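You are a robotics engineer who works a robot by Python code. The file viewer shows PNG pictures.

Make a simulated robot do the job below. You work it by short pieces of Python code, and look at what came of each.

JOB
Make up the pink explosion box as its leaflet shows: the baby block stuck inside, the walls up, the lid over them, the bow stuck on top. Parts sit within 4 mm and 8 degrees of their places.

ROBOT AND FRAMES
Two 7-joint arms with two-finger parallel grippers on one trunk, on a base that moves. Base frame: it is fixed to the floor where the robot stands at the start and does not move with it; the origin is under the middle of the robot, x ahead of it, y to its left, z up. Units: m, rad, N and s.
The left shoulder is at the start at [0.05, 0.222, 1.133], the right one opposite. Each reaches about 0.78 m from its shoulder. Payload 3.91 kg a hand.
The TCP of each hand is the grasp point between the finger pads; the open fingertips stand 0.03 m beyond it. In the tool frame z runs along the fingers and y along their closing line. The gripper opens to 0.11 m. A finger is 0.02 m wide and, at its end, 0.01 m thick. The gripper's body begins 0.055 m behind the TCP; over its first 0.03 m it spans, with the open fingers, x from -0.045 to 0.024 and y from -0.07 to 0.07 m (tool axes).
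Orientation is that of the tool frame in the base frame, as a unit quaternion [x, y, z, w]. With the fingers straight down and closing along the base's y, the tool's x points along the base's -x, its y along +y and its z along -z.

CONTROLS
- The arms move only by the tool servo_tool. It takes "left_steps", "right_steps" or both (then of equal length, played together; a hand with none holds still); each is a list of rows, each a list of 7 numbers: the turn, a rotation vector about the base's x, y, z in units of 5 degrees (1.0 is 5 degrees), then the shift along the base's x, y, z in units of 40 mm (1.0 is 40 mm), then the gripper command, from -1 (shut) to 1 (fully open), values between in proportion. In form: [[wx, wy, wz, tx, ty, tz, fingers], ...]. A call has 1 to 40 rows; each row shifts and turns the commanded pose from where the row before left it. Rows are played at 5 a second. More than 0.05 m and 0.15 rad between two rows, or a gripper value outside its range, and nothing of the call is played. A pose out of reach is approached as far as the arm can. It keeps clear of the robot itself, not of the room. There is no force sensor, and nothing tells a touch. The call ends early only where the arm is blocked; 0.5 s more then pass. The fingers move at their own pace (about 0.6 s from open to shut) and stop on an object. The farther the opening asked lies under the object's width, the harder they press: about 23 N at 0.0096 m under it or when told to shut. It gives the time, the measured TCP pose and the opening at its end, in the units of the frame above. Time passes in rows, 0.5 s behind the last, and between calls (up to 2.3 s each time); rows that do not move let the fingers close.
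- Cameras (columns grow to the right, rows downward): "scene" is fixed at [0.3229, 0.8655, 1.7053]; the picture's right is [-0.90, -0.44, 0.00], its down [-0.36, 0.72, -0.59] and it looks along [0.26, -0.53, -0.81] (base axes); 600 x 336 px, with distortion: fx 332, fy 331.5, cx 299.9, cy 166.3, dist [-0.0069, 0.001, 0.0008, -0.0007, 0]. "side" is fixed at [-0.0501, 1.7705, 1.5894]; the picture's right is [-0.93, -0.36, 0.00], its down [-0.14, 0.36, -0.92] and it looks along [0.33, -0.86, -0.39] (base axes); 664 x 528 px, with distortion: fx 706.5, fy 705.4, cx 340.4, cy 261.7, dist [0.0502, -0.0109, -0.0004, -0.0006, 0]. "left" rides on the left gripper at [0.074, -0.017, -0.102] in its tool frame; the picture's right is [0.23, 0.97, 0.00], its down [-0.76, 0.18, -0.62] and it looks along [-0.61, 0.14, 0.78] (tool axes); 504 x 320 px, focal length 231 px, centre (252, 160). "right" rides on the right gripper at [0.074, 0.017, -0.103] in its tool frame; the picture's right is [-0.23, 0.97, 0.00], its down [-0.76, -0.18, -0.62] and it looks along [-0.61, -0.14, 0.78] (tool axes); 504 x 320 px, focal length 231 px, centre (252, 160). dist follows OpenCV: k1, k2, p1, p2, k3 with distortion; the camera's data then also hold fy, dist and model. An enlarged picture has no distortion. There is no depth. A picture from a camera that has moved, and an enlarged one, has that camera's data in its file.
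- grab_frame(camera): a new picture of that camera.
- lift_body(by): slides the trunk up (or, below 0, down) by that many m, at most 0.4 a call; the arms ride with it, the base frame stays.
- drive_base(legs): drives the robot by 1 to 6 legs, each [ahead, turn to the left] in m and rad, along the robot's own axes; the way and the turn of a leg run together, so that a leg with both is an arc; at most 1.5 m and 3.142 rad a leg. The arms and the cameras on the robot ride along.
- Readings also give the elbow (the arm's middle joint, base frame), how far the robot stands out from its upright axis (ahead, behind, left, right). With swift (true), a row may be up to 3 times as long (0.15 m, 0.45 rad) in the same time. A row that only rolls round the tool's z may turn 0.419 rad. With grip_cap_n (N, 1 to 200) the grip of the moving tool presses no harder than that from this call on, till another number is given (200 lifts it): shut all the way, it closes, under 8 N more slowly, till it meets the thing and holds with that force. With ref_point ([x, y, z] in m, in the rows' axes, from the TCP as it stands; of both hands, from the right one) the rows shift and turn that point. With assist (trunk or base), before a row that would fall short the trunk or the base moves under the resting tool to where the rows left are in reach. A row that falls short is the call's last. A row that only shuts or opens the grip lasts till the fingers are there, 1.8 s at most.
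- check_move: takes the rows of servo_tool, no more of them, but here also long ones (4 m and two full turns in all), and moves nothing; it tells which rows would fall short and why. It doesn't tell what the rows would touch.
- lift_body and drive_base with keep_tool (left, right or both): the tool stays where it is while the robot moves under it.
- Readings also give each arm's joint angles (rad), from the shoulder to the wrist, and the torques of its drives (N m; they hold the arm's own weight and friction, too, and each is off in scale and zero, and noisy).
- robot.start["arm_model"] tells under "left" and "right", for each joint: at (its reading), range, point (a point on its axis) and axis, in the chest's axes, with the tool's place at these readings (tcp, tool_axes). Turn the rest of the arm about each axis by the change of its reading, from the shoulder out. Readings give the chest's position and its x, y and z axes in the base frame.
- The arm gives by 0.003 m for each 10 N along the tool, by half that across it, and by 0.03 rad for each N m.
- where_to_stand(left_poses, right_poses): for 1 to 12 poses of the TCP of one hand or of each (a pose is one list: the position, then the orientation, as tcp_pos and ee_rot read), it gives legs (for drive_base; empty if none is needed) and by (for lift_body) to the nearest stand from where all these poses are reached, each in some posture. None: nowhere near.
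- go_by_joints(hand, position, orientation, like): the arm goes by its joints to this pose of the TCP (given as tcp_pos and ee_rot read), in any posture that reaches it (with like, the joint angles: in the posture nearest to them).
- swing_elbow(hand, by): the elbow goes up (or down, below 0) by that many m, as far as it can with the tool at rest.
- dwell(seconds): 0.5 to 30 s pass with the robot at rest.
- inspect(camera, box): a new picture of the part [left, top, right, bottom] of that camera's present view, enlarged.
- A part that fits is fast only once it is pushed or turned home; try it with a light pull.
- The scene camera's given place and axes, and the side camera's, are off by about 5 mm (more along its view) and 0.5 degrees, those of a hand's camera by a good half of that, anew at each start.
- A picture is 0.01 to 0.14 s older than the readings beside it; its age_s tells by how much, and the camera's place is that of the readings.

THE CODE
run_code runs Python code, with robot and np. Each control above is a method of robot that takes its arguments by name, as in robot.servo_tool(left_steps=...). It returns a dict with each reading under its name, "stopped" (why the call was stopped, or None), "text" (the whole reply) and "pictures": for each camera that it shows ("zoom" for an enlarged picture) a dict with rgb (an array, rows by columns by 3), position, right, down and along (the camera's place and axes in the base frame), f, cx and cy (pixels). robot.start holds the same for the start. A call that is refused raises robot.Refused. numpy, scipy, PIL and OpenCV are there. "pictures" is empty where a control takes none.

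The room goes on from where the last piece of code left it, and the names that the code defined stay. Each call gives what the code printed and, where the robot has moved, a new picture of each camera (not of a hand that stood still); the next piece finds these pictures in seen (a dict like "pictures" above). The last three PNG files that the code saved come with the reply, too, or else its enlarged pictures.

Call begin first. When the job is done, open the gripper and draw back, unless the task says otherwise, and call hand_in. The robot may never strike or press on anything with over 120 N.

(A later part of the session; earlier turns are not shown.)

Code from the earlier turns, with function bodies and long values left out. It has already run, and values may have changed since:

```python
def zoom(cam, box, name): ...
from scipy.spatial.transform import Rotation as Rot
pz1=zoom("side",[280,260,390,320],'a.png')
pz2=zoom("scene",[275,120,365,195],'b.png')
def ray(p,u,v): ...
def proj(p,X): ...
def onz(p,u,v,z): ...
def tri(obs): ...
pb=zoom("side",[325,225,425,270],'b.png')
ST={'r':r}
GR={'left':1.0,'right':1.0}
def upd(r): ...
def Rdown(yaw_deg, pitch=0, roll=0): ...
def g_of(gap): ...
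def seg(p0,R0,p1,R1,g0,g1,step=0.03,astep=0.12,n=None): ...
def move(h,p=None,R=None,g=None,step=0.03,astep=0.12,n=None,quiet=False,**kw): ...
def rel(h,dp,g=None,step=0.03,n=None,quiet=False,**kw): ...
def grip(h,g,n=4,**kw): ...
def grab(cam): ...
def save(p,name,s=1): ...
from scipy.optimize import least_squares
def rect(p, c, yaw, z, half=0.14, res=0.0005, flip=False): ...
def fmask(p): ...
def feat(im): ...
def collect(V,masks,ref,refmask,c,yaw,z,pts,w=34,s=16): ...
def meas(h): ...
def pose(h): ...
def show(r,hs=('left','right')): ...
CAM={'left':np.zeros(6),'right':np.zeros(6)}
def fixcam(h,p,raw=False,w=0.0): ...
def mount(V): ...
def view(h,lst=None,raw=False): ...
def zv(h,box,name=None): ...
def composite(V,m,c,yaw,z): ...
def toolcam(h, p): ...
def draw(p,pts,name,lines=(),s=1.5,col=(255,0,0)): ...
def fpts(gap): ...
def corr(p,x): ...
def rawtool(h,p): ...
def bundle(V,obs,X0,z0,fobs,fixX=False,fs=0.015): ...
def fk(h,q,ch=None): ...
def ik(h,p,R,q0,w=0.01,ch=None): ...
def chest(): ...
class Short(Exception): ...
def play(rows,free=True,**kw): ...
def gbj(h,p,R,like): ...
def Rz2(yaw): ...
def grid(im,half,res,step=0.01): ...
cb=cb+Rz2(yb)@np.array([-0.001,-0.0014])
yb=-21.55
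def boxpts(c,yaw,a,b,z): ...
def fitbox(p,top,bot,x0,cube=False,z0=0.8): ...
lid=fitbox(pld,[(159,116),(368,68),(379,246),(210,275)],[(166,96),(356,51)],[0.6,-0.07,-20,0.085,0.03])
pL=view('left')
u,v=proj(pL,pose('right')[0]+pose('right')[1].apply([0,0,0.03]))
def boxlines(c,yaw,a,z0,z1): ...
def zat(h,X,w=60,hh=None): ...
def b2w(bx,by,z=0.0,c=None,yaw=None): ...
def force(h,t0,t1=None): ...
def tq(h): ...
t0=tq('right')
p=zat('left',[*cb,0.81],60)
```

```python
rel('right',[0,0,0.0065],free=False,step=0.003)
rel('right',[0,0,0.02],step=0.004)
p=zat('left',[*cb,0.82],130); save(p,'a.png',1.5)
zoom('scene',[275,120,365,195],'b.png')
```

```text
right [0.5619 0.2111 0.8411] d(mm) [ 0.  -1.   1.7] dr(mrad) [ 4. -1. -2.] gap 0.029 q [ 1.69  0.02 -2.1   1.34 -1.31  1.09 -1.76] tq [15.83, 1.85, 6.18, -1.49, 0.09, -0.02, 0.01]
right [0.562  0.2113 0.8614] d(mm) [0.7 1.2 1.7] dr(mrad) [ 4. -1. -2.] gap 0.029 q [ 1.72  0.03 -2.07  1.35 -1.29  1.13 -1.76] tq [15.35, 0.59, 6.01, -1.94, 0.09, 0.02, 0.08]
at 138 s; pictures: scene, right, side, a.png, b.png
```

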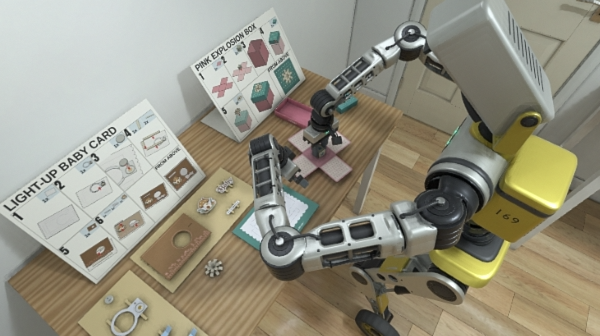

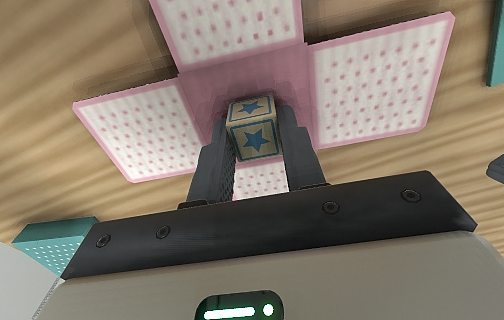

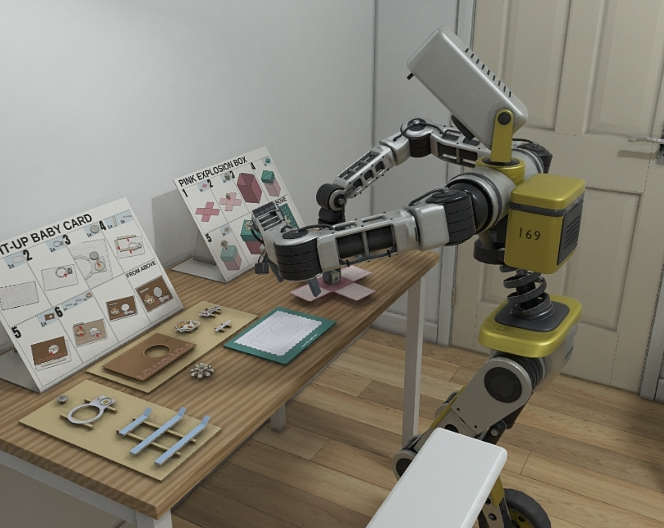

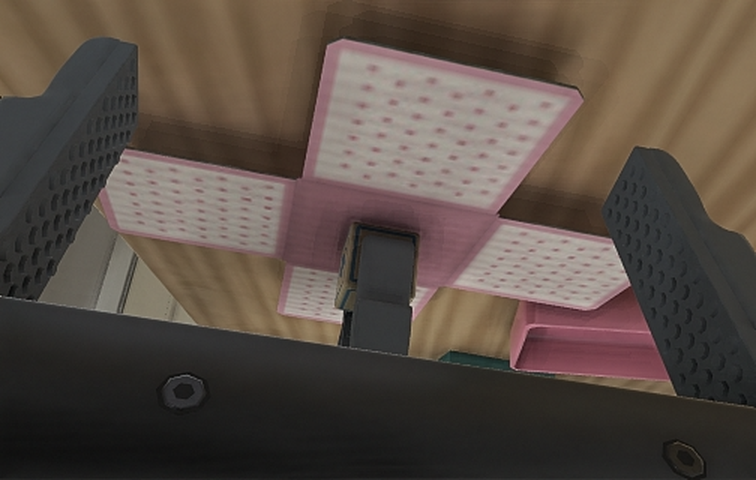

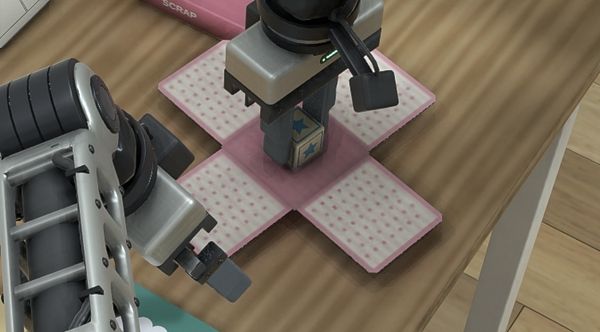

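```python
def chk(h,p,R):
    p0,R0=pose(h); rows=seg(p0,R0,p,R,GR[h],GR[h],0.04,0.14)
    r=robot.check_move(**{h+'_steps':[[float(x) for x in q] for q in rows]}); print(r['text'][:400])
def tip2tcp(tip,R,off=(0,0,0.03)): return np.array(tip)-R.apply(off)
move('left',b2w(0,0.22,0.97),Rdown(yb-90,45),g=-1)
move('right',[*cb,1.02],Rdown(yb),step=0.02)
RL=Rdown(yb-90,85)
chk('left',tip2tcp(b2w(0,0.15,0.95),RL),RL)
q,e=ik('left',tip2tcp(b2w(0,0.15,0.95),RL),RL,np.array(ST['r']['left_joint angles']));print(q,e,fk('left',q)[2])
```

```text
left [0.6427 0.4145 0.9701] d(mm) [-1.3 -2.6  0.4] dr(mrad) [-2.  0.  0.] gap 0.0 q [ 1.34  0.98 -1.31  1.35  2.2  -1.45 -1.4 ] tq [12.2, 1.67, 6.58, 1.59, 0.88, 0.17, -0.05]
right [0.5622 0.2104 1.0202] d(mm) [1.5 0.8 1.6] dr(mrad) [ 4.  1. -2.] gap 0.029 q [ 2.    0.08 -1.9   1.35 -1.08  1.4  -1.83] tq [15.04, 2.92, 6.21, -2.79, -0.02, -0.02, 0.08]
every row is in reach
[ 0.9654  0.8434 -1.0863  1.1231  2.708  -1.5037 -1.7239] 9.378349894793031e-05 [[0.1979 0.4253 1.1338]
 [0.2119 0.4881 1.1338]
 [0.2741 0.5426 1.1   ]
 [0.4323 0.6548 1.0214]
 [0.5219 0.6343 0.9999]
 [0.6977 0.5536 0.9691]
 [0.6775 0.5027 0.9644]]
at 141 s; pictures: scene, right, left, side
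```

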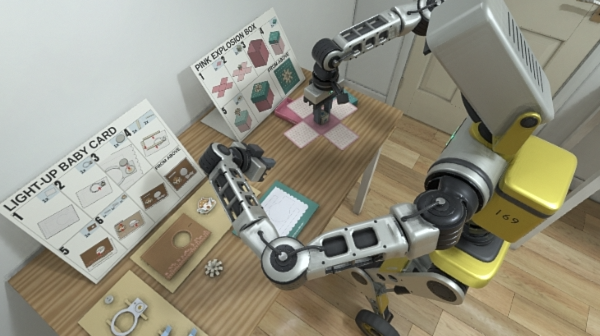

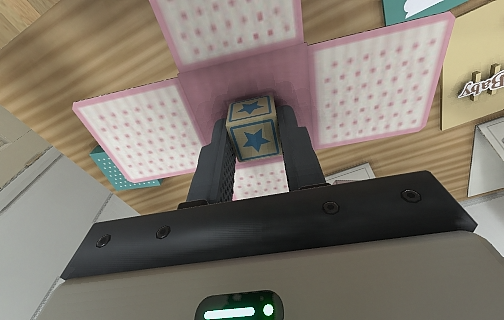

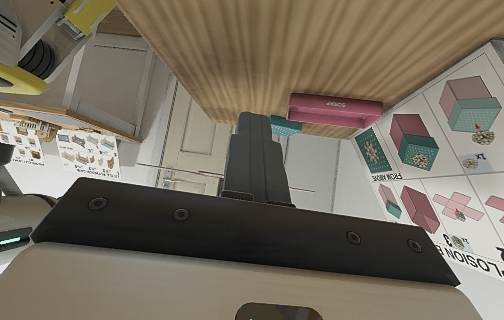

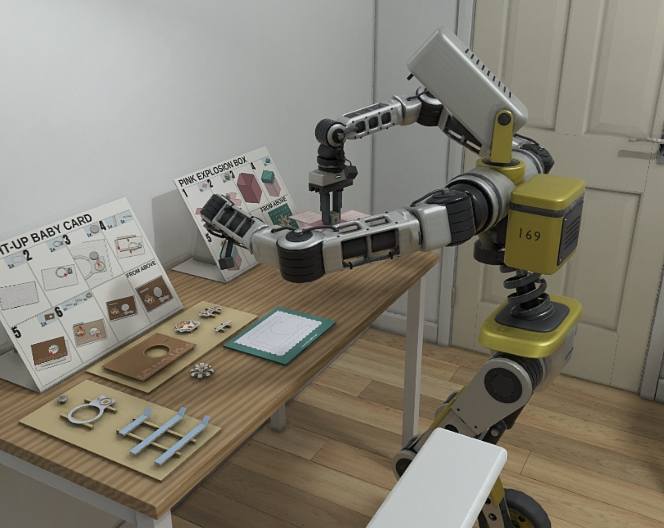

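```python
zb=0.98
move('left',tip2tcp(b2w(0,0.15,0.955),RL),RL)
OFF=(-0.01,0,0.03)   # upper edge of the fingertips
def arcpt(th,r_=0.05): return tip2tcp(b2w(0,0.04+r_*np.cos(np.radians(th)),zb+r_*np.sin(np.radians(th))),RL,OFF)
def path(h,P,Rs=None,g=None,step=0.01,astep=0.1,**kw):
    p0,R0=pose(h); rows=[]; g=GR[h] if g is None else g
    for i,p1 in enumerate(P):
        R1=R0 if Rs is None else Rs[i]
        rows+=seg(p0,R0,p1,R1,g,g,step,astep); p0,R0=np.array(p1),R1
    return play({h:rows},**kw)
path('left',[arcpt(-15)])
path('left',[arcpt(t) for t in range(-10,51,5)])
a=view('right'); 
path('left',[arcpt(t) for t in range(45,-16,-5)])
b=view('right')
save(np.hstack([a['rgb'],b['rgb']]),'a.png')
```

```text
left [0.6281 0.3776 0.9577] d(mm) [-0.2  0.5  1. ] dr(mrad) [ 3. -1.  2.] gap 0.0 q [ 0.93  0.84 -1.    1.14  2.66 -1.51 -1.68] tq [12.94, 4.1, 5.36, 2.88, 1.1, -0.08, 0.01]
at 150 s; pictures: scene, left, side, a.png
```

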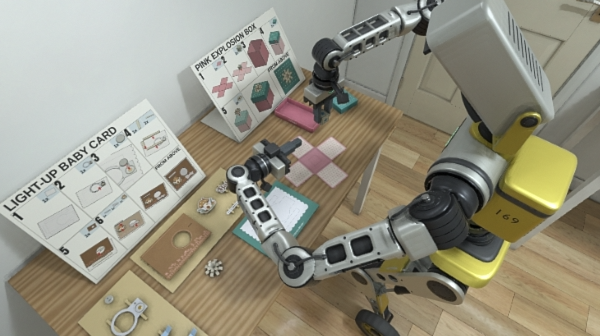

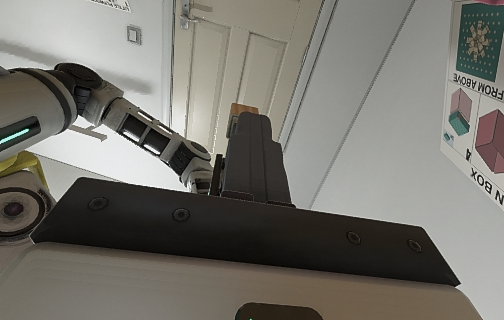

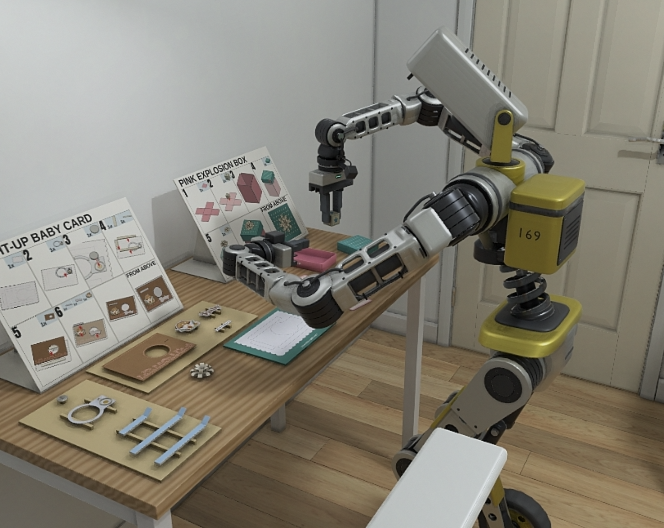

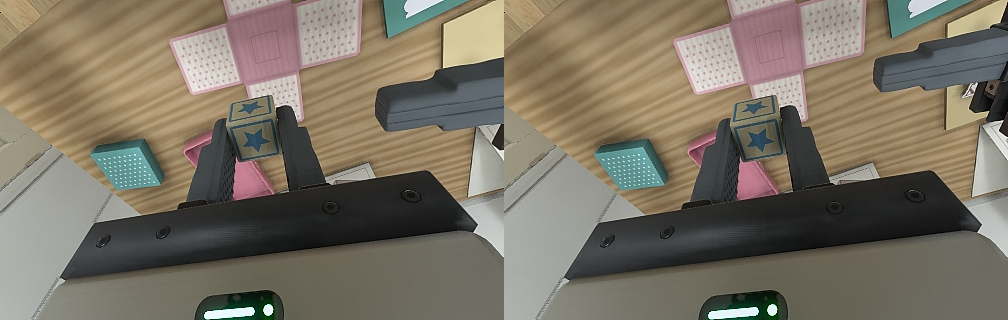

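```python
p=zat('left',pose('right')[0]+[0,0,-0.04],40); save(p,'c.png')
move('left',b2w(0,0.22,0.97),Rdown(yb-90,45))
move('left',b2w(0.03,0.17,0.90),Rdown(yb-90,30),g=1)
move('right',[0.53,0.2,0.95],Rdown(yb))
p=zat('left',[*cb,0.80],120); save(p,'a.png',1.5)
pr=view('right'); im,_,_=rect(pr,cb,yb,0.801,half=0.16); save(grid(im,0.16,0.0005),'b.png',1.3)
```

```text
left [0.6429 0.4151 0.9698] d(mm) [ 0.7  1.7 -1.6] dr(mrad) [3. 4. 3.] gap 0.0 q [ 1.15  0.92 -1.01  1.33  2.05 -1.57 -1.35] tq [13.23, 2.36, 5.96, 2.04, 0.75, 0.03, -0.01]
left [0.6527 0.3575 0.8999] d(mm) [ 2.2  1.  -0.5] dr(mrad) [ 1.  3. -2.] gap 0.1099 q [ 1.17  0.74 -1.14  1.34  1.74 -1.46 -1.23] tq [13.86, 2.13, 6.17, 2.46, 0.53, 0.22, 0.01]
right [0.53   0.2001 0.9503] d(mm) [0.2 0.6 1.9] dr(mrad) [ 4. -1. -2.] gap 0.029 q [ 1.92  0.15 -1.98  1.58 -1.2   1.23 -1.69] tq [14.01, 2.14, 6.52, -2.62, 0.07, -0.02, 0.05]
at 154 s; pictures: scene, right, left, side, c.png, a.png, b.png
```

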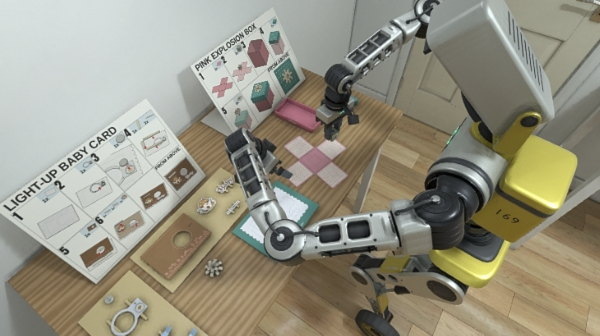

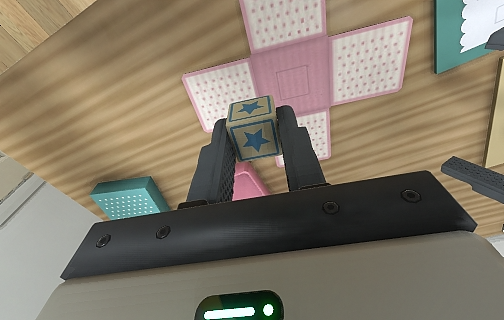

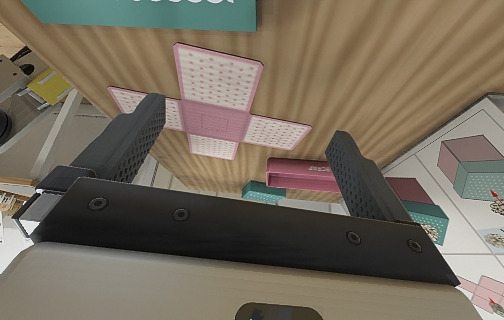

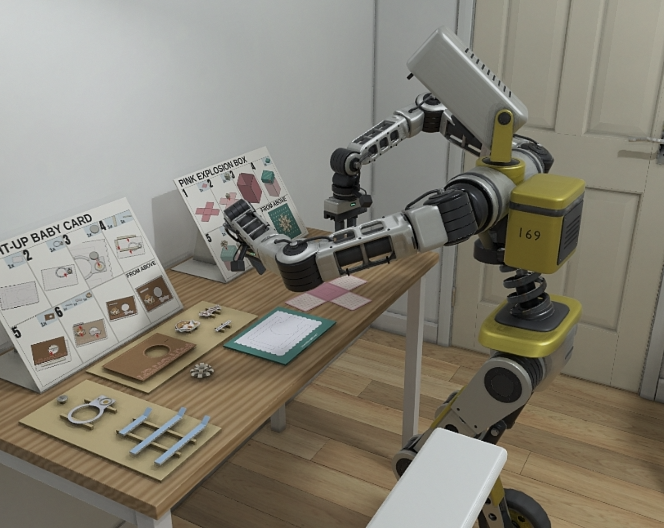

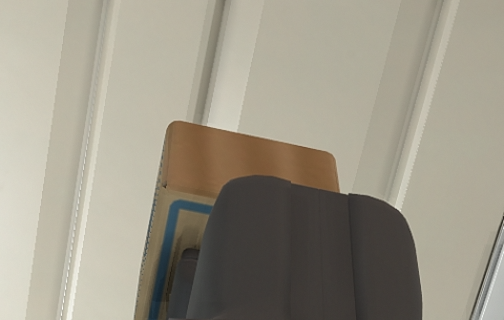

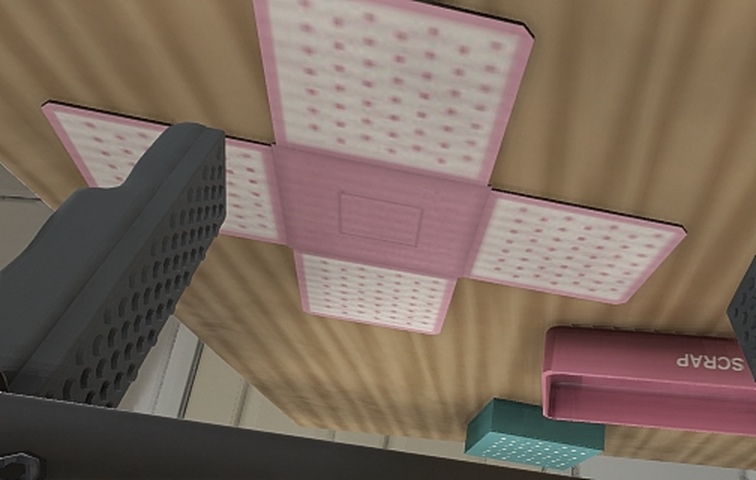

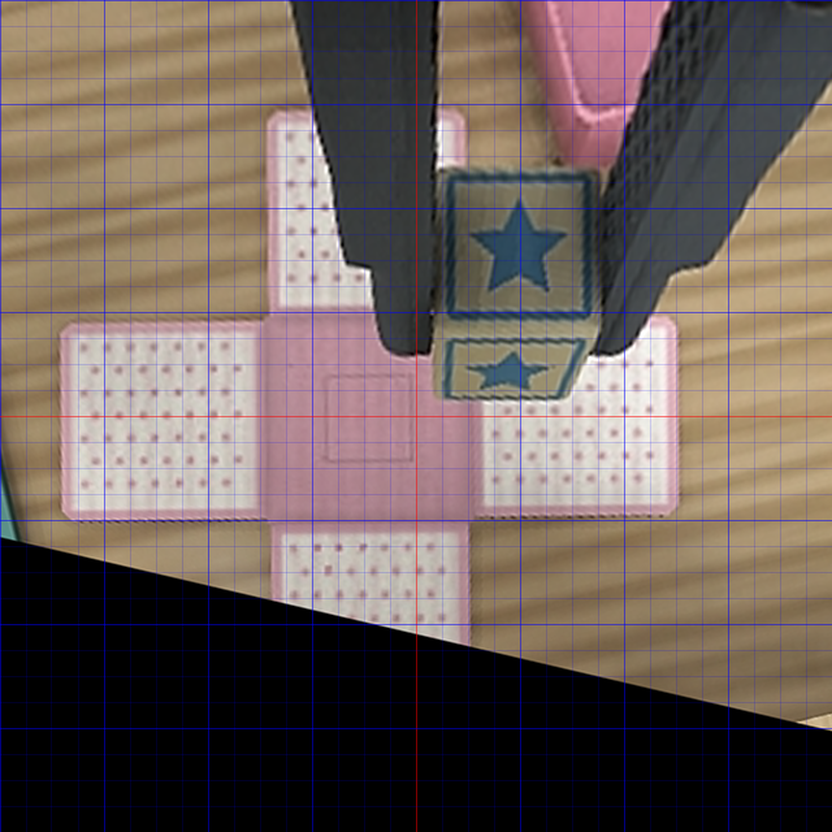

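```python
cb=b2w(-0.001,0.0181)[:2]; yb=yb+0.7
move('right',[cb[0],cb[1],0.90],Rdown(yb))
move('right',[cb[0],cb[1],0.848],Rdown(yb),step=0.015)
move('left',b2w(-0.01,0.155,0.89),Rdown(yb-90,25),g=1)
def chkviews():
    p=zat('right',[*cb,0.81],85)
    draw(p,list(boxpts(cb,yb,0.034,0.034,0.801))+list(boxpts(cb,yb,0.08,0.08,0.801)),'a.png',boxlines(pose('right')[0],yb,0.029,pose('right')[0][2]-0.04,pose('right')[0][2]-0.011))
    p=zat('left',[*cb,0.81],55)
    draw(p,list(boxpts(cb,yb,0.034,0.034,0.801))+list(boxpts(cb,yb,0.08,0.08,0.801)),'b.png',boxlines(pose('right')[0],yb,0.029,pose('right')[0][2]-0.04,pose('right')[0][2]-0.011))
chkviews()
```

```text
right [0.568  0.2275 0.8998] d(mm) [ 1.7  0.1 -1.1] dr(mrad) [ 4.  3. -4.] gap 0.029 q [ 1.79 -0.01 -2.04  1.31 -1.21  1.19 -1.79] tq [16.0, 1.53, 6.19, -1.89, -0.15, -0.18, 0.07]
right [0.5681 0.2273 0.8481] d(mm) [ 2.1 -1.5  1. ] dr(mrad) [ 5.  3. -4.] gap 0.029 q [ 1.69 -0.04 -2.09  1.27 -1.28  1.12 -1.78] tq [15.96, 1.24, 5.89, -1.98, -0.02, -0.07, 0.1]
left [0.6136 0.3759 0.89  ] d(mm) [ 0.3 -0.3 -0.1] dr(mrad) [ 1. -2.  0.] gap 0.1099 q [ 1.14  0.88 -1.2   1.6   1.69 -1.4  -1.09] tq [12.02, 2.44, 6.29, 2.09, 0.43, 0.18, 0.0]
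at 158 s; pictures: scene, right, left, side, a.png, b.png
```

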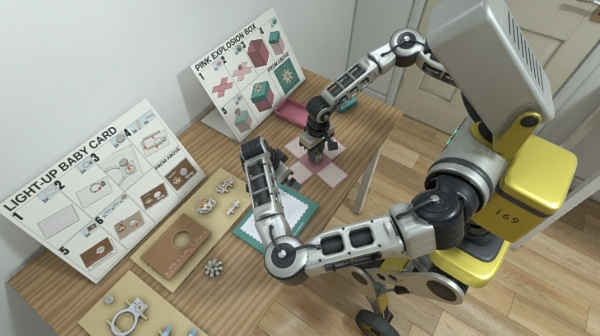

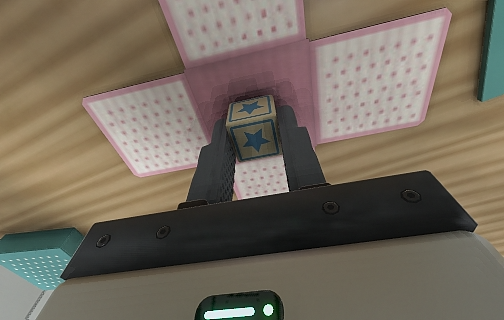

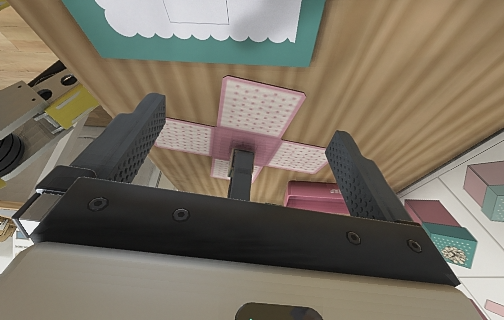

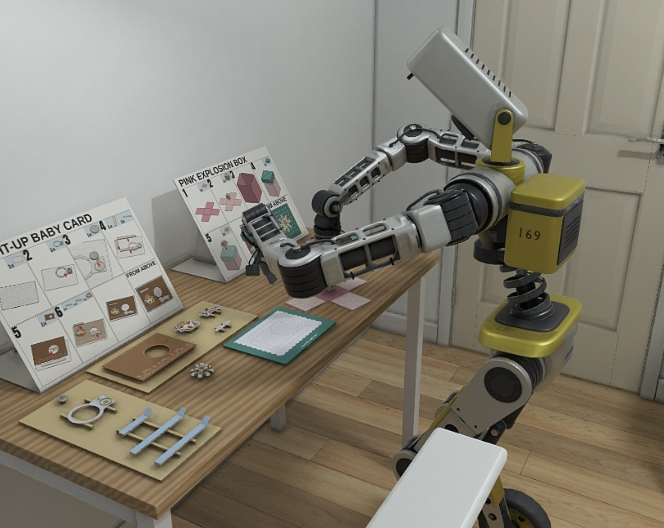

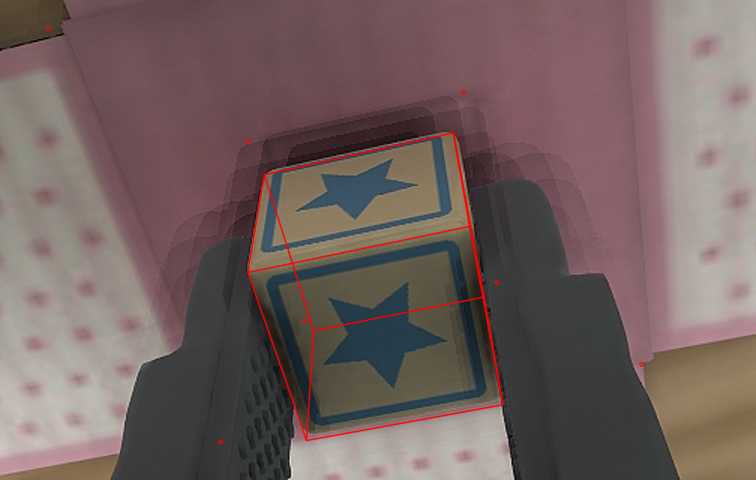

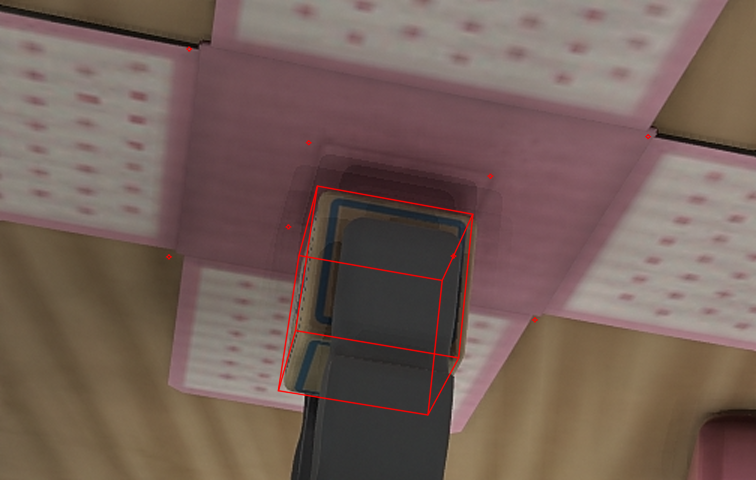

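```python
cb=b2w(0.0004,0.0016)[:2]
move('right',b2w(0,0,0.844),Rdown(yb),step=0.004)
t0=tq('right')
for i in range(10):
    r=rel('right',[0,0,-0.0015],quiet=True,free=False); F=force('right',t0)
    print(pose('right')[0],meas('right')[0],F)
    if F[2]>23: break
robot.dwell(seconds=5)
p,R=pose('right')
move('right',[p[0],p[1],0.840],free=False,step=0.003)
grip('right',g_of(0.05))
rel('right',[0,0,0.06],step=0.01)
move('right',b2w(-0.03,0,0.90),Rdown(yb),g=1)
pr=zat('right',[*cb,0.81],70); draw(pr,list(boxpts(cb,yb,0.08,0.08,0.801)),'a.png')
p=zat('left',[*cb,0.81],55); draw(p,list(boxpts(cb,yb,0.08,0.08,0.801)),'b.png')
```

```text
right [0.5688 0.2288 0.844 ] d(mm) [ 0.6 -0.2  0.1] dr(mrad) [ 5.  3. -4.] gap 0.029 q [ 1.68 -0.04 -2.09  1.26 -1.28  1.11 -1.78] tq [15.06, 1.71, 5.43, -1.8, -0.13, -0.14, 0.11]
[0.5688 0.2288 0.8425] [0.5704 0.2281 0.8415] [ 0.1354 -0.8168 -0.1247]
[0.5688 0.2288 0.841 ] [0.5699 0.2274 0.8405] [ 0.2771 -1.0271  0.7932]
[0.5688 0.2288 0.8395] [0.5697 0.2279 0.8405] [ 0.4176 -1.8922  4.6906]
[0.5688 0.2288 0.838 ] [0.5698 0.2279 0.8405] [-0.6864 -1.4789  7.3965]
[0.5688 0.2288 0.8365] [0.5698 0.2279 0.8405] [-1.6096 -1.812  10.3629]
[0.5688 0.2288 0.835 ] [0.5698 0.2279 0.8404] [-2.3124 -2.3553 14.9689]
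[0.5688 0.2288 0.8335] [0.5697 0.2279 0.8404] [-1.7327 -1.9697 19.344 ]
[0.5688 0.2288 0.832 ] [0.5707 0.2289 0.84  ] [-3.1855 -2.9868 19.3246]
[0.5688 0.2288 0.8305] [0.5699 0.2282 0.837 ] [-3.3884 -3.3007 19.593 ]
[0.5688 0.2288 0.829 ] [0.5694 0.2292 0.8368] [-3.3741 -3.362  19.4532]
right [0.5688 0.2288 0.84  ] d(mm) [ 0.  -2.7 -0.7] dr(mrad) [ 3.  4. -4.] gap 0.0291 q [ 1.67 -0.04 -2.09  1.26 -1.29  1.11 -1.78] tq [15.61, 1.46, 5.93, -1.67, 0.09, -0.09, 0.04]
right gap 0.0499
right [0.5689 0.2288 0.8999] d(mm) [ 0.4 -0.3 -0.4] dr(mrad) [-6. -1. -5.] gap 0.0499 q [ 1.78 -0.01 -2.02  1.31 -1.24  1.2  -1.77] tq [15.24, 1.69, 5.9, -2.46, 0.02, -0.03, 0.05]
right [0.5407 0.2396 0.9   ] d(mm) [ 0.3  0.4 -0.4] dr(mrad) [-4. -1.  2.] gap 0.11 q [ 1.81 -0.   -2.02  1.44 -1.26  1.18 -1.67] tq [14.28, 2.86, 6.19, -2.51, 0.06, 0.04, -0.01]
at 173 s; pictures: scene, right, side, a.png, b.png
```

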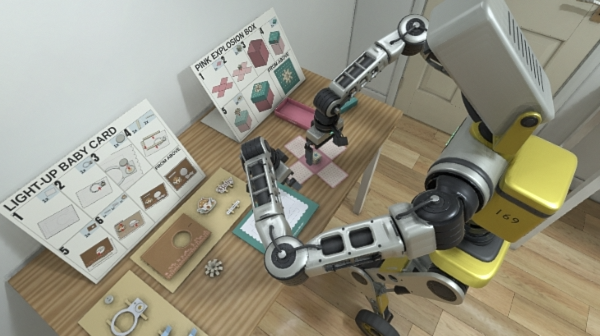

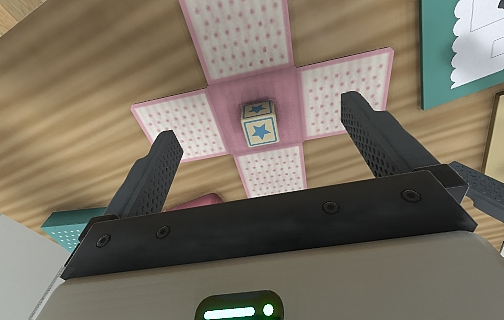

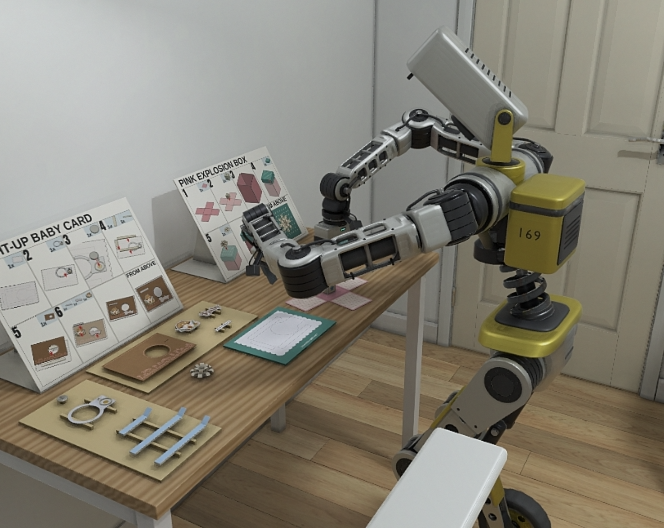

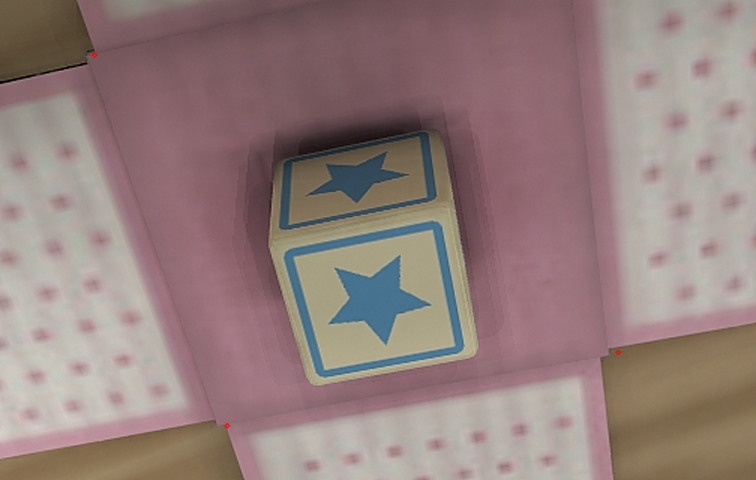

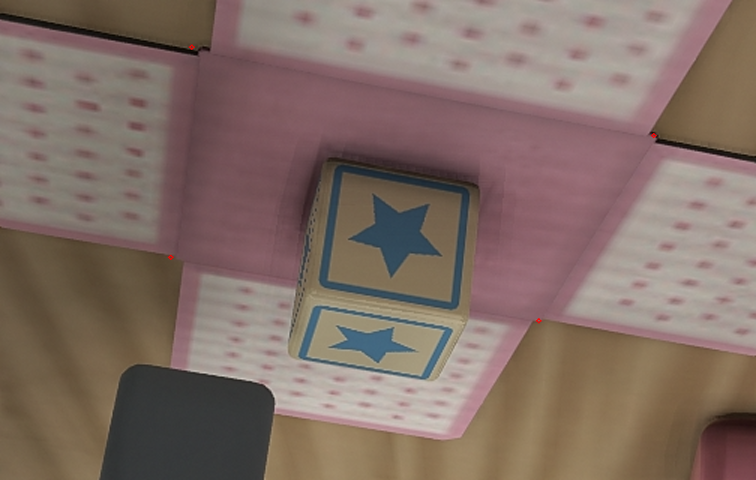

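```python
k=1/1.5
bf=fitbox(pr,np.array([(269,243),(452,205),(481,357),(310,388)])*k,np.array([(275,162),(441,128)])*k,[*cb,yb,0.03,0.03],cube=True,z0=0.801)
cs=np.array([onz(pr,u*k,v*k,0.8012) for u,v in[(87,53),(607,356),(217,423)]])
print('base centre',(cs[0]+cs[1])/2,'yaw',np.degrees(np.arctan2(*(cs[2]-cs[0])[1::-1])),np.linalg.norm(cs[2]-cs[0]),np.linalg.norm(cs[2]-cs[1]))
move('right',b2w(-0.10,-0.10,0.93),Rdown(yb+30,15))
RV=Rdown(yb-90)
move('left',b2w(0,0.10,0.90),RV,g=g_of(0.096))
move('left',b2w(0,0.10,0.836),RV,step=0.015)
t0=tq('left')
for i in range(9):
    r=rel('left',[0,0,-0.001],quiet=True,free=False); F=force('left',t0)
    print(pose('left')[0],meas('left')[0],F)
    if F[2]>2.5 and pose('left')[0][2]<0.8315: break
p=zv('left',[120,30,400,200],'a.png')
```

```text
[  0.5684   0.2279 -21.3074   0.0292   0.03  ] [ 0.5 -0.3  0.2  0.5 -0.9  0.7  1.1  0.6  0.4 -0.7 -1.3 -0.9]
base centre [0.5679 0.2274 0.8012] yaw -21.373860836047488 0.07933157852947778 0.07954832089093411
right [0.4397 0.1709 0.9302] d(mm) [ 0.1 -0.5  1.6] dr(mrad) [ 0. -3. -4.] gap 0.11 q [ 2.06  0.34 -2.11  2.22 -1.7   0.97 -1.64] tq [10.57, 0.45, 5.28, -1.63, -0.21, 0.02, 0.06]
left [0.6043 0.3225 0.8998] d(mm) [-0.2  1.4 -1.1] dr(mrad) [ 3. -2.  1.] gap 0.0958 q [ 1.31  0.62 -1.37  1.64  1.36 -1.64 -0.71] tq [13.4, 0.87, 6.49, 1.56, 0.22, 0.0, -0.09]
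left [0.6042 0.3225 0.8359] d(mm) [-0.8  1.4 -1. ] dr(mrad) [ 1. -1. -1.] gap 0.0958 q [ 1.2   0.6  -1.42  1.59  1.26 -1.52 -0.74] tq [13.3, 0.88, 6.17, 2.27, 0.14, -0.07, -0.04]
[0.6042 0.3225 0.8349] [0.6025 0.3242 0.8346] [-0.5075  0.8719  1.2467]
[0.6042 0.3225 0.8339] [0.6023 0.3232 0.8327] [-0.6171  0.7855  1.1327]
[0.6042 0.3225 0.8329] [0.6023 0.3232 0.8326] [ 0.0122  0.2909 -0.1124]
[0.6042 0.3225 0.8319] [0.6037 0.3236 0.8328] [-0.3641  0.8718  1.1714]
[0.6042 0.3225 0.8309] [0.6022 0.3225 0.8316] [-0.5201  0.8659  1.6745]
[0.6042 0.3225 0.8299] [0.6035 0.3224 0.8304] [-0.305   0.5589  0.9429]
[0.6042 0.3225 0.8289] [0.6034 0.3224 0.8304] [-0.0262  0.2612  0.4824]
[0.6042 0.3225 0.8279] [0.6039 0.3224 0.8304] [-1.7835  0.2211  3.2414]
at 181 s; pictures: scene, right, left, side, a.png
```

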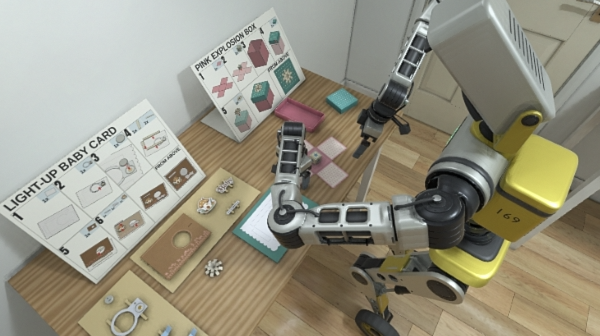

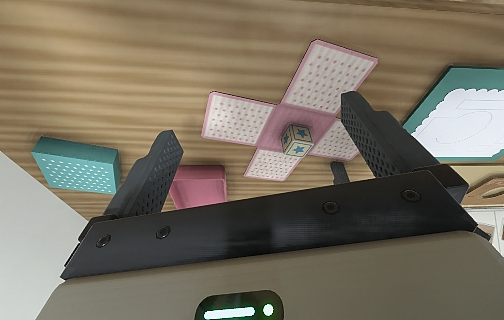

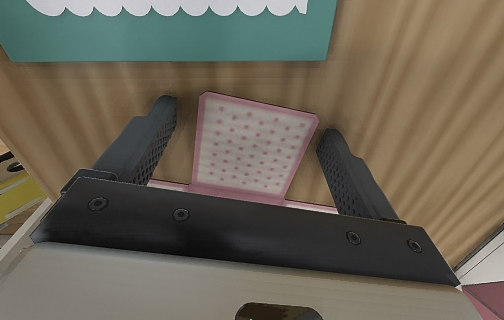

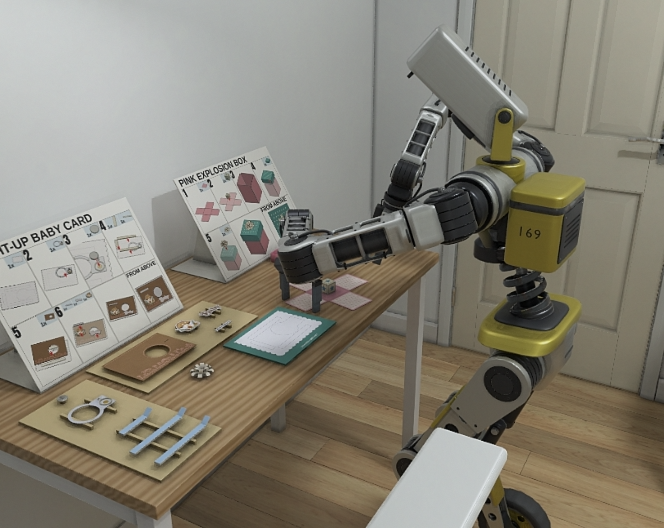

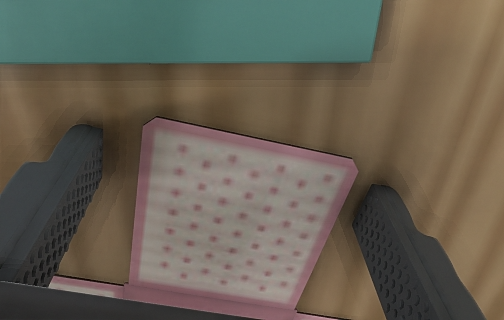

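```python
cb=np.array([0.5681,0.2278]); yb=-21.2
rel('left',[0,0,0.0007],free=False,quiet=True)
grip('left',g_of(0.068),n=6,free=False,grip_cap_n=14)
def swing(h,c,axis,deg,dstep=2.5,**kw):
    p0,R0=pose(h); n=int(np.ceil(abs(deg)/dstep)); P=[];Rs=[]
    for i in range(1,n+1):
        D=Rot.from_rotvec(np.array(axis)*np.radians(deg*i/n)); P.append(c+D.apply(p0-c)); Rs.append(D*R0)
    return path(h,P,Rs,step=0.03,**kw)
ex=np.array([*Rz2(yb)@[1,0],0]); ey=np.array([*Rz2(yb)@[0,1],0])
print(ST['r']['left_finger_gap'])
if ST['r']['left_finger_gap']>0.072:
    r=swing('left',b2w(0,0.04,0.8015),ex,20,free=False); show(r,('left',))
p=zv('left',[120,30,400,200],'a.png')
zat('right',b2w(0,0.05,0.82),70);  save(zat('right',b2w(0,0.05,0.82),70),'b.png')
save(zat('side',b2w(0,0.0,0.82),55),'c.png')
```

```text
left gap 0.0764
0.0764
left [0.5995 0.3104 0.8479] d(mm) [-0.   0.7  1.1] dr(mrad) [-4. -1. -0.] gap 0.0764 q [ 1.31  0.41 -1.57  1.54  1.15 -1.76 -0.57] tq [14.19, -0.46, 6.16, 1.18, 0.02, -0.45, -0.07]
at 185 s; pictures: scene, left, side, a.png, b.png, c.png
```

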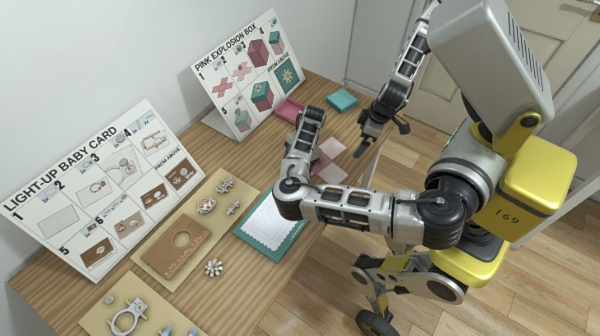

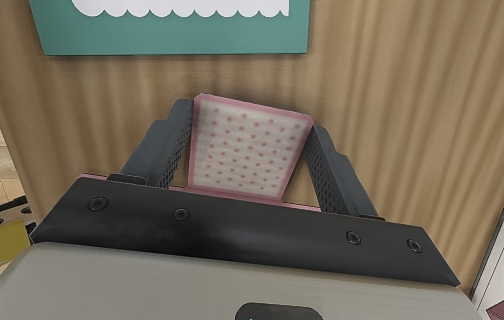

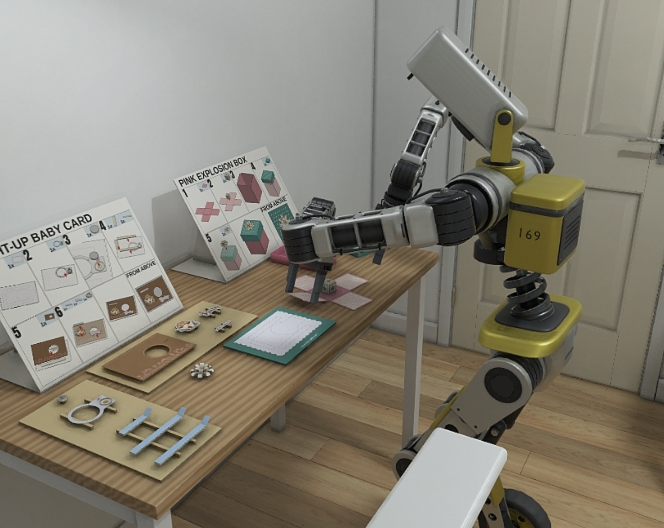

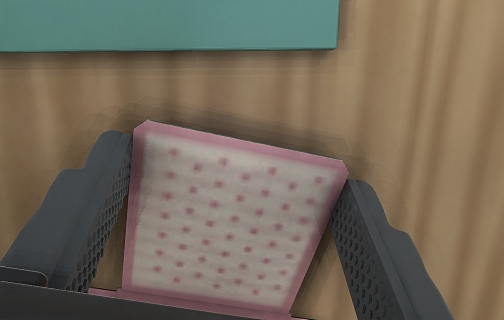

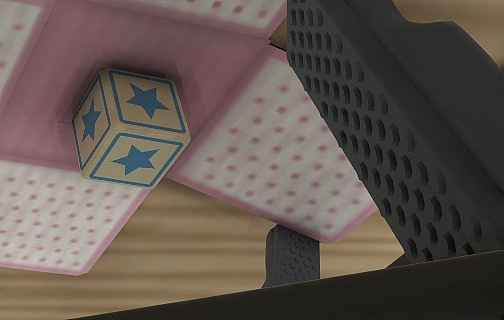

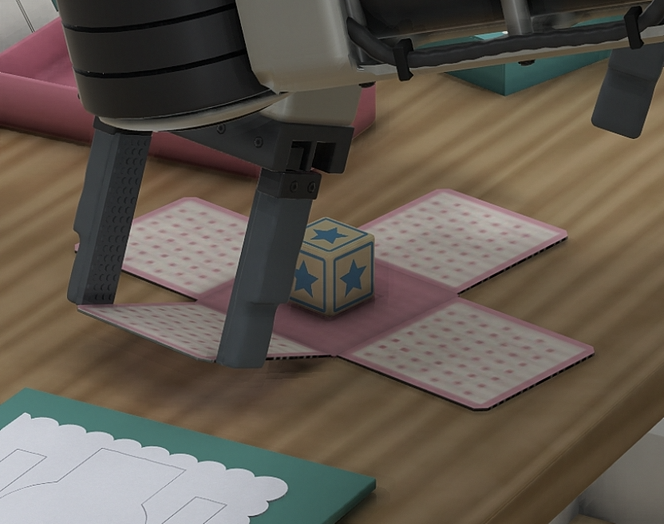

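```python
def chkpath(h,P,Rs):
    p0,R0=pose(h); rows=[]
    for p1,R1 in zip(P,Rs): rows+=seg(p0,R0,p1,R1,GR[h],GR[h],0.04,0.14); p0,R0=np.array(p1),R1
    r=robot.check_move(**{h+'_steps':[[float(x) for x in q] for q in rows]}); print(r['text'][:600]); return r['text'].startswith('every row')
def swingposes(h,c,axis,deg,dstep=2.5):
    p0,R0=pose(h); n=int(np.ceil(abs(deg)/dstep)); P=[];Rs=[]
    for i in range(1,n+1):
        D=Rot.from_rotvec(np.array(axis)*np.radians(deg*i/n)); P.append(c+D.apply(p0-c)); Rs.append(D*R0)
    return P,Rs
hinge=b2w(0,0.04,0.8015)
ok=chkpath('left',*swingposes('left',hinge,ex,20))
if ok:
    r=swing('left',hinge,ex,20,free=False); show(r,('left',))
    s1=zat('side',b2w(0,0.0,0.82),55); save(s1,'a.png')
    grip('left',g_of(0.10),free=False)
    robot.dwell(seconds=1)
    s2=zat('side',b2w(0,0.0,0.82),55); save(s2,'b.png')
```

```text
every row is in reach
left [0.5927 0.2929 0.8617] d(mm) [-0.2  0.7  0.3] dr(mrad) [-3.  1. -2.] gap 0.0764 q [ 1.49  0.16 -1.88  1.41  1.25 -1.87 -0.44] tq [13.63, -0.01, 5.65, 0.38, -0.19, -0.72, -0.04]
left gap 0.1002
at 189 s; pictures: scene, left, side, a.png, b.png
```

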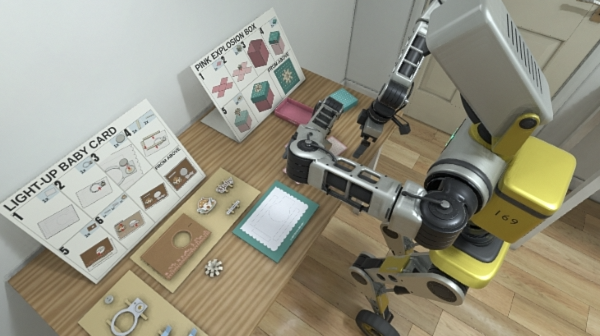

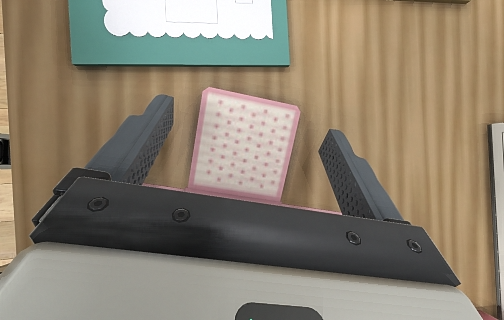

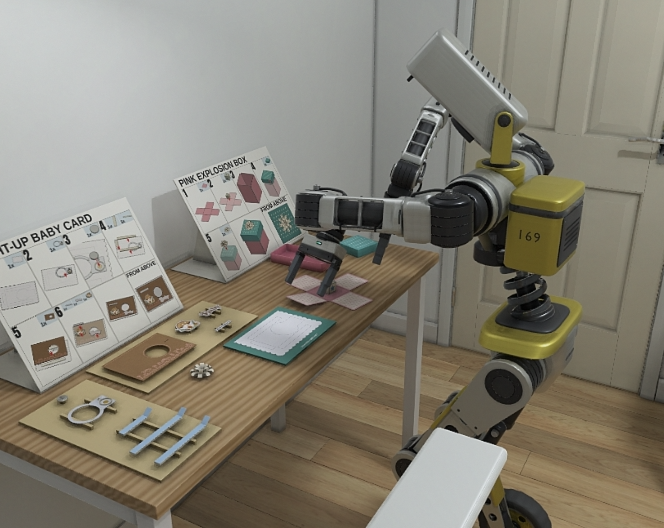

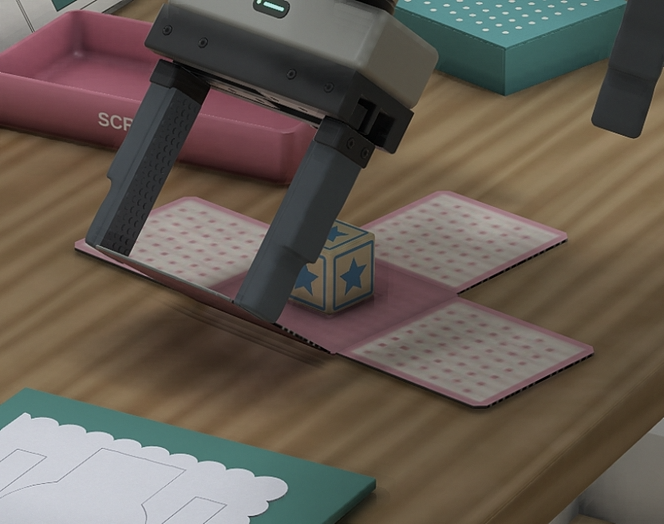

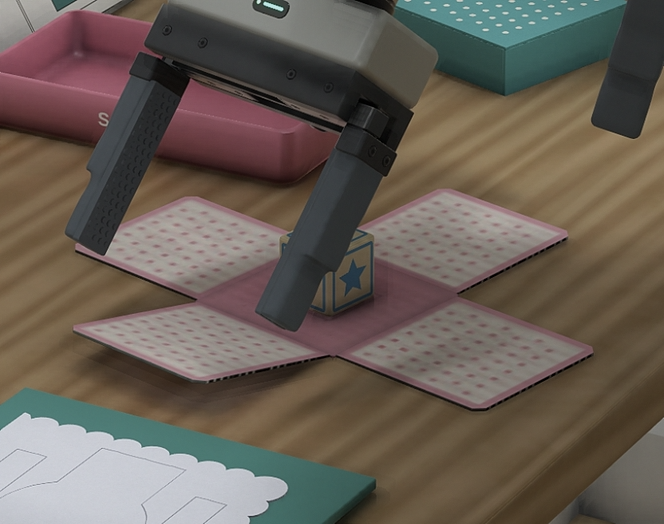

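```python
FL={'+x':0,'+y':90,'-x':180,'-y':270}
def flap(name,ang,c=None,yaw=None,z=0.8012,L=0.0795,W=0.0765):
    c=cb if c is None else c; yaw=yb if yaw is None else yaw
    a=np.radians(ang); 
    loc=[(0.04,-W/2,0),(0.04+L*np.cos(a),-W/2,L*np.sin(a)),(0.04+L*np.cos(a),W/2,L*np.sin(a)),(0.04,W/2,0)]
    return np.array([b2w(x,y,z+zz,c,yaw+FL[name]) for x,y,zz in loc])
def boxmodel(angs,c=None,yaw=None):
    L=[]
    for n_,a in angs.items():
        F=flap(n_,a,c,yaw); L+=[(F[i],F[(i+1)%4]) for i in range(4)]
    return L
# side camera correction from the flat box at start (known pose)
cb0=np.array([0.562,0.2103]); yb0=-21.55
Bc=boxpts(cb0,yb0,0.08,0.08,0.8012)  # (-,-),(-,+),(+,+),(+,-)
T0=boxpts(lid[:2],lid[2],0.0854,0.0854,0.8254)
def fitfixed(obs):
    def f(x): return np.r_[np.concatenate([proj(corr(p,x),X)-np.array([u,v]) for p,X,u,v in obs])/1.0,x[:3]/0.006,x[3:]/0.01]
    s=least_squares(f,np.zeros(6),x_scale=0.001); print(s.x,np.round(s.fun[:-6],1)); return s.x
CAM['side']=fitfixed([(pz1,Bc[3],312,204),(pz1,Bc[2],188,259),(pz1,Bc[1],321,315),(pz1,Bc[0],447,256),(pb,T0[0],355,227),(pb,T0[1],218,277),(pb,T0[2],81,224),(pb,T0[3],219,178)])
CAM['scene']=fitfixed([(pz2,Bc[3],297,110),(pz2,Bc[2],223,163),(pz2,Bc[1],295,224),(pz2,Bc[0],368,168)])
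def zv(h,box,name=None):
    p=robot.inspect(camera=h,box=[int(b) for b in box])['pictures']['zoom']
    p=fixcam(h,p) if h in('left','right') else corr(p,CAM[h])
    if name: save(p,name)
    return p
s2=zat('side',b2w(0,0.0,0.82),55)
draw(s2,[],'a.png',boxmodel({'+x':0,'-x':0,'-y':0,'+y':15}))
p=zv('left',[120,30,400,220]); draw(p,[],'b.png',boxmodel({'+y':15}))
```

```text
[ 0.001  -0.0038  0.0031 -0.0033  0.0022 -0.0029] [ 0.5 -0.8 -1.8  0.7  0.7  0.   0.4 -0.6 -1.2  0.5  0.4 -0.1  1.9  0.5
 -0.8 -0.3]
[ 0.0023  0.0027 -0.0026 -0.004   0.0059  0.0009] [-0.5 -0.4  0.2 -0.3 -0.   0.6  0.4  0.2]
at 189 s; pictures: a.png, b.png
```

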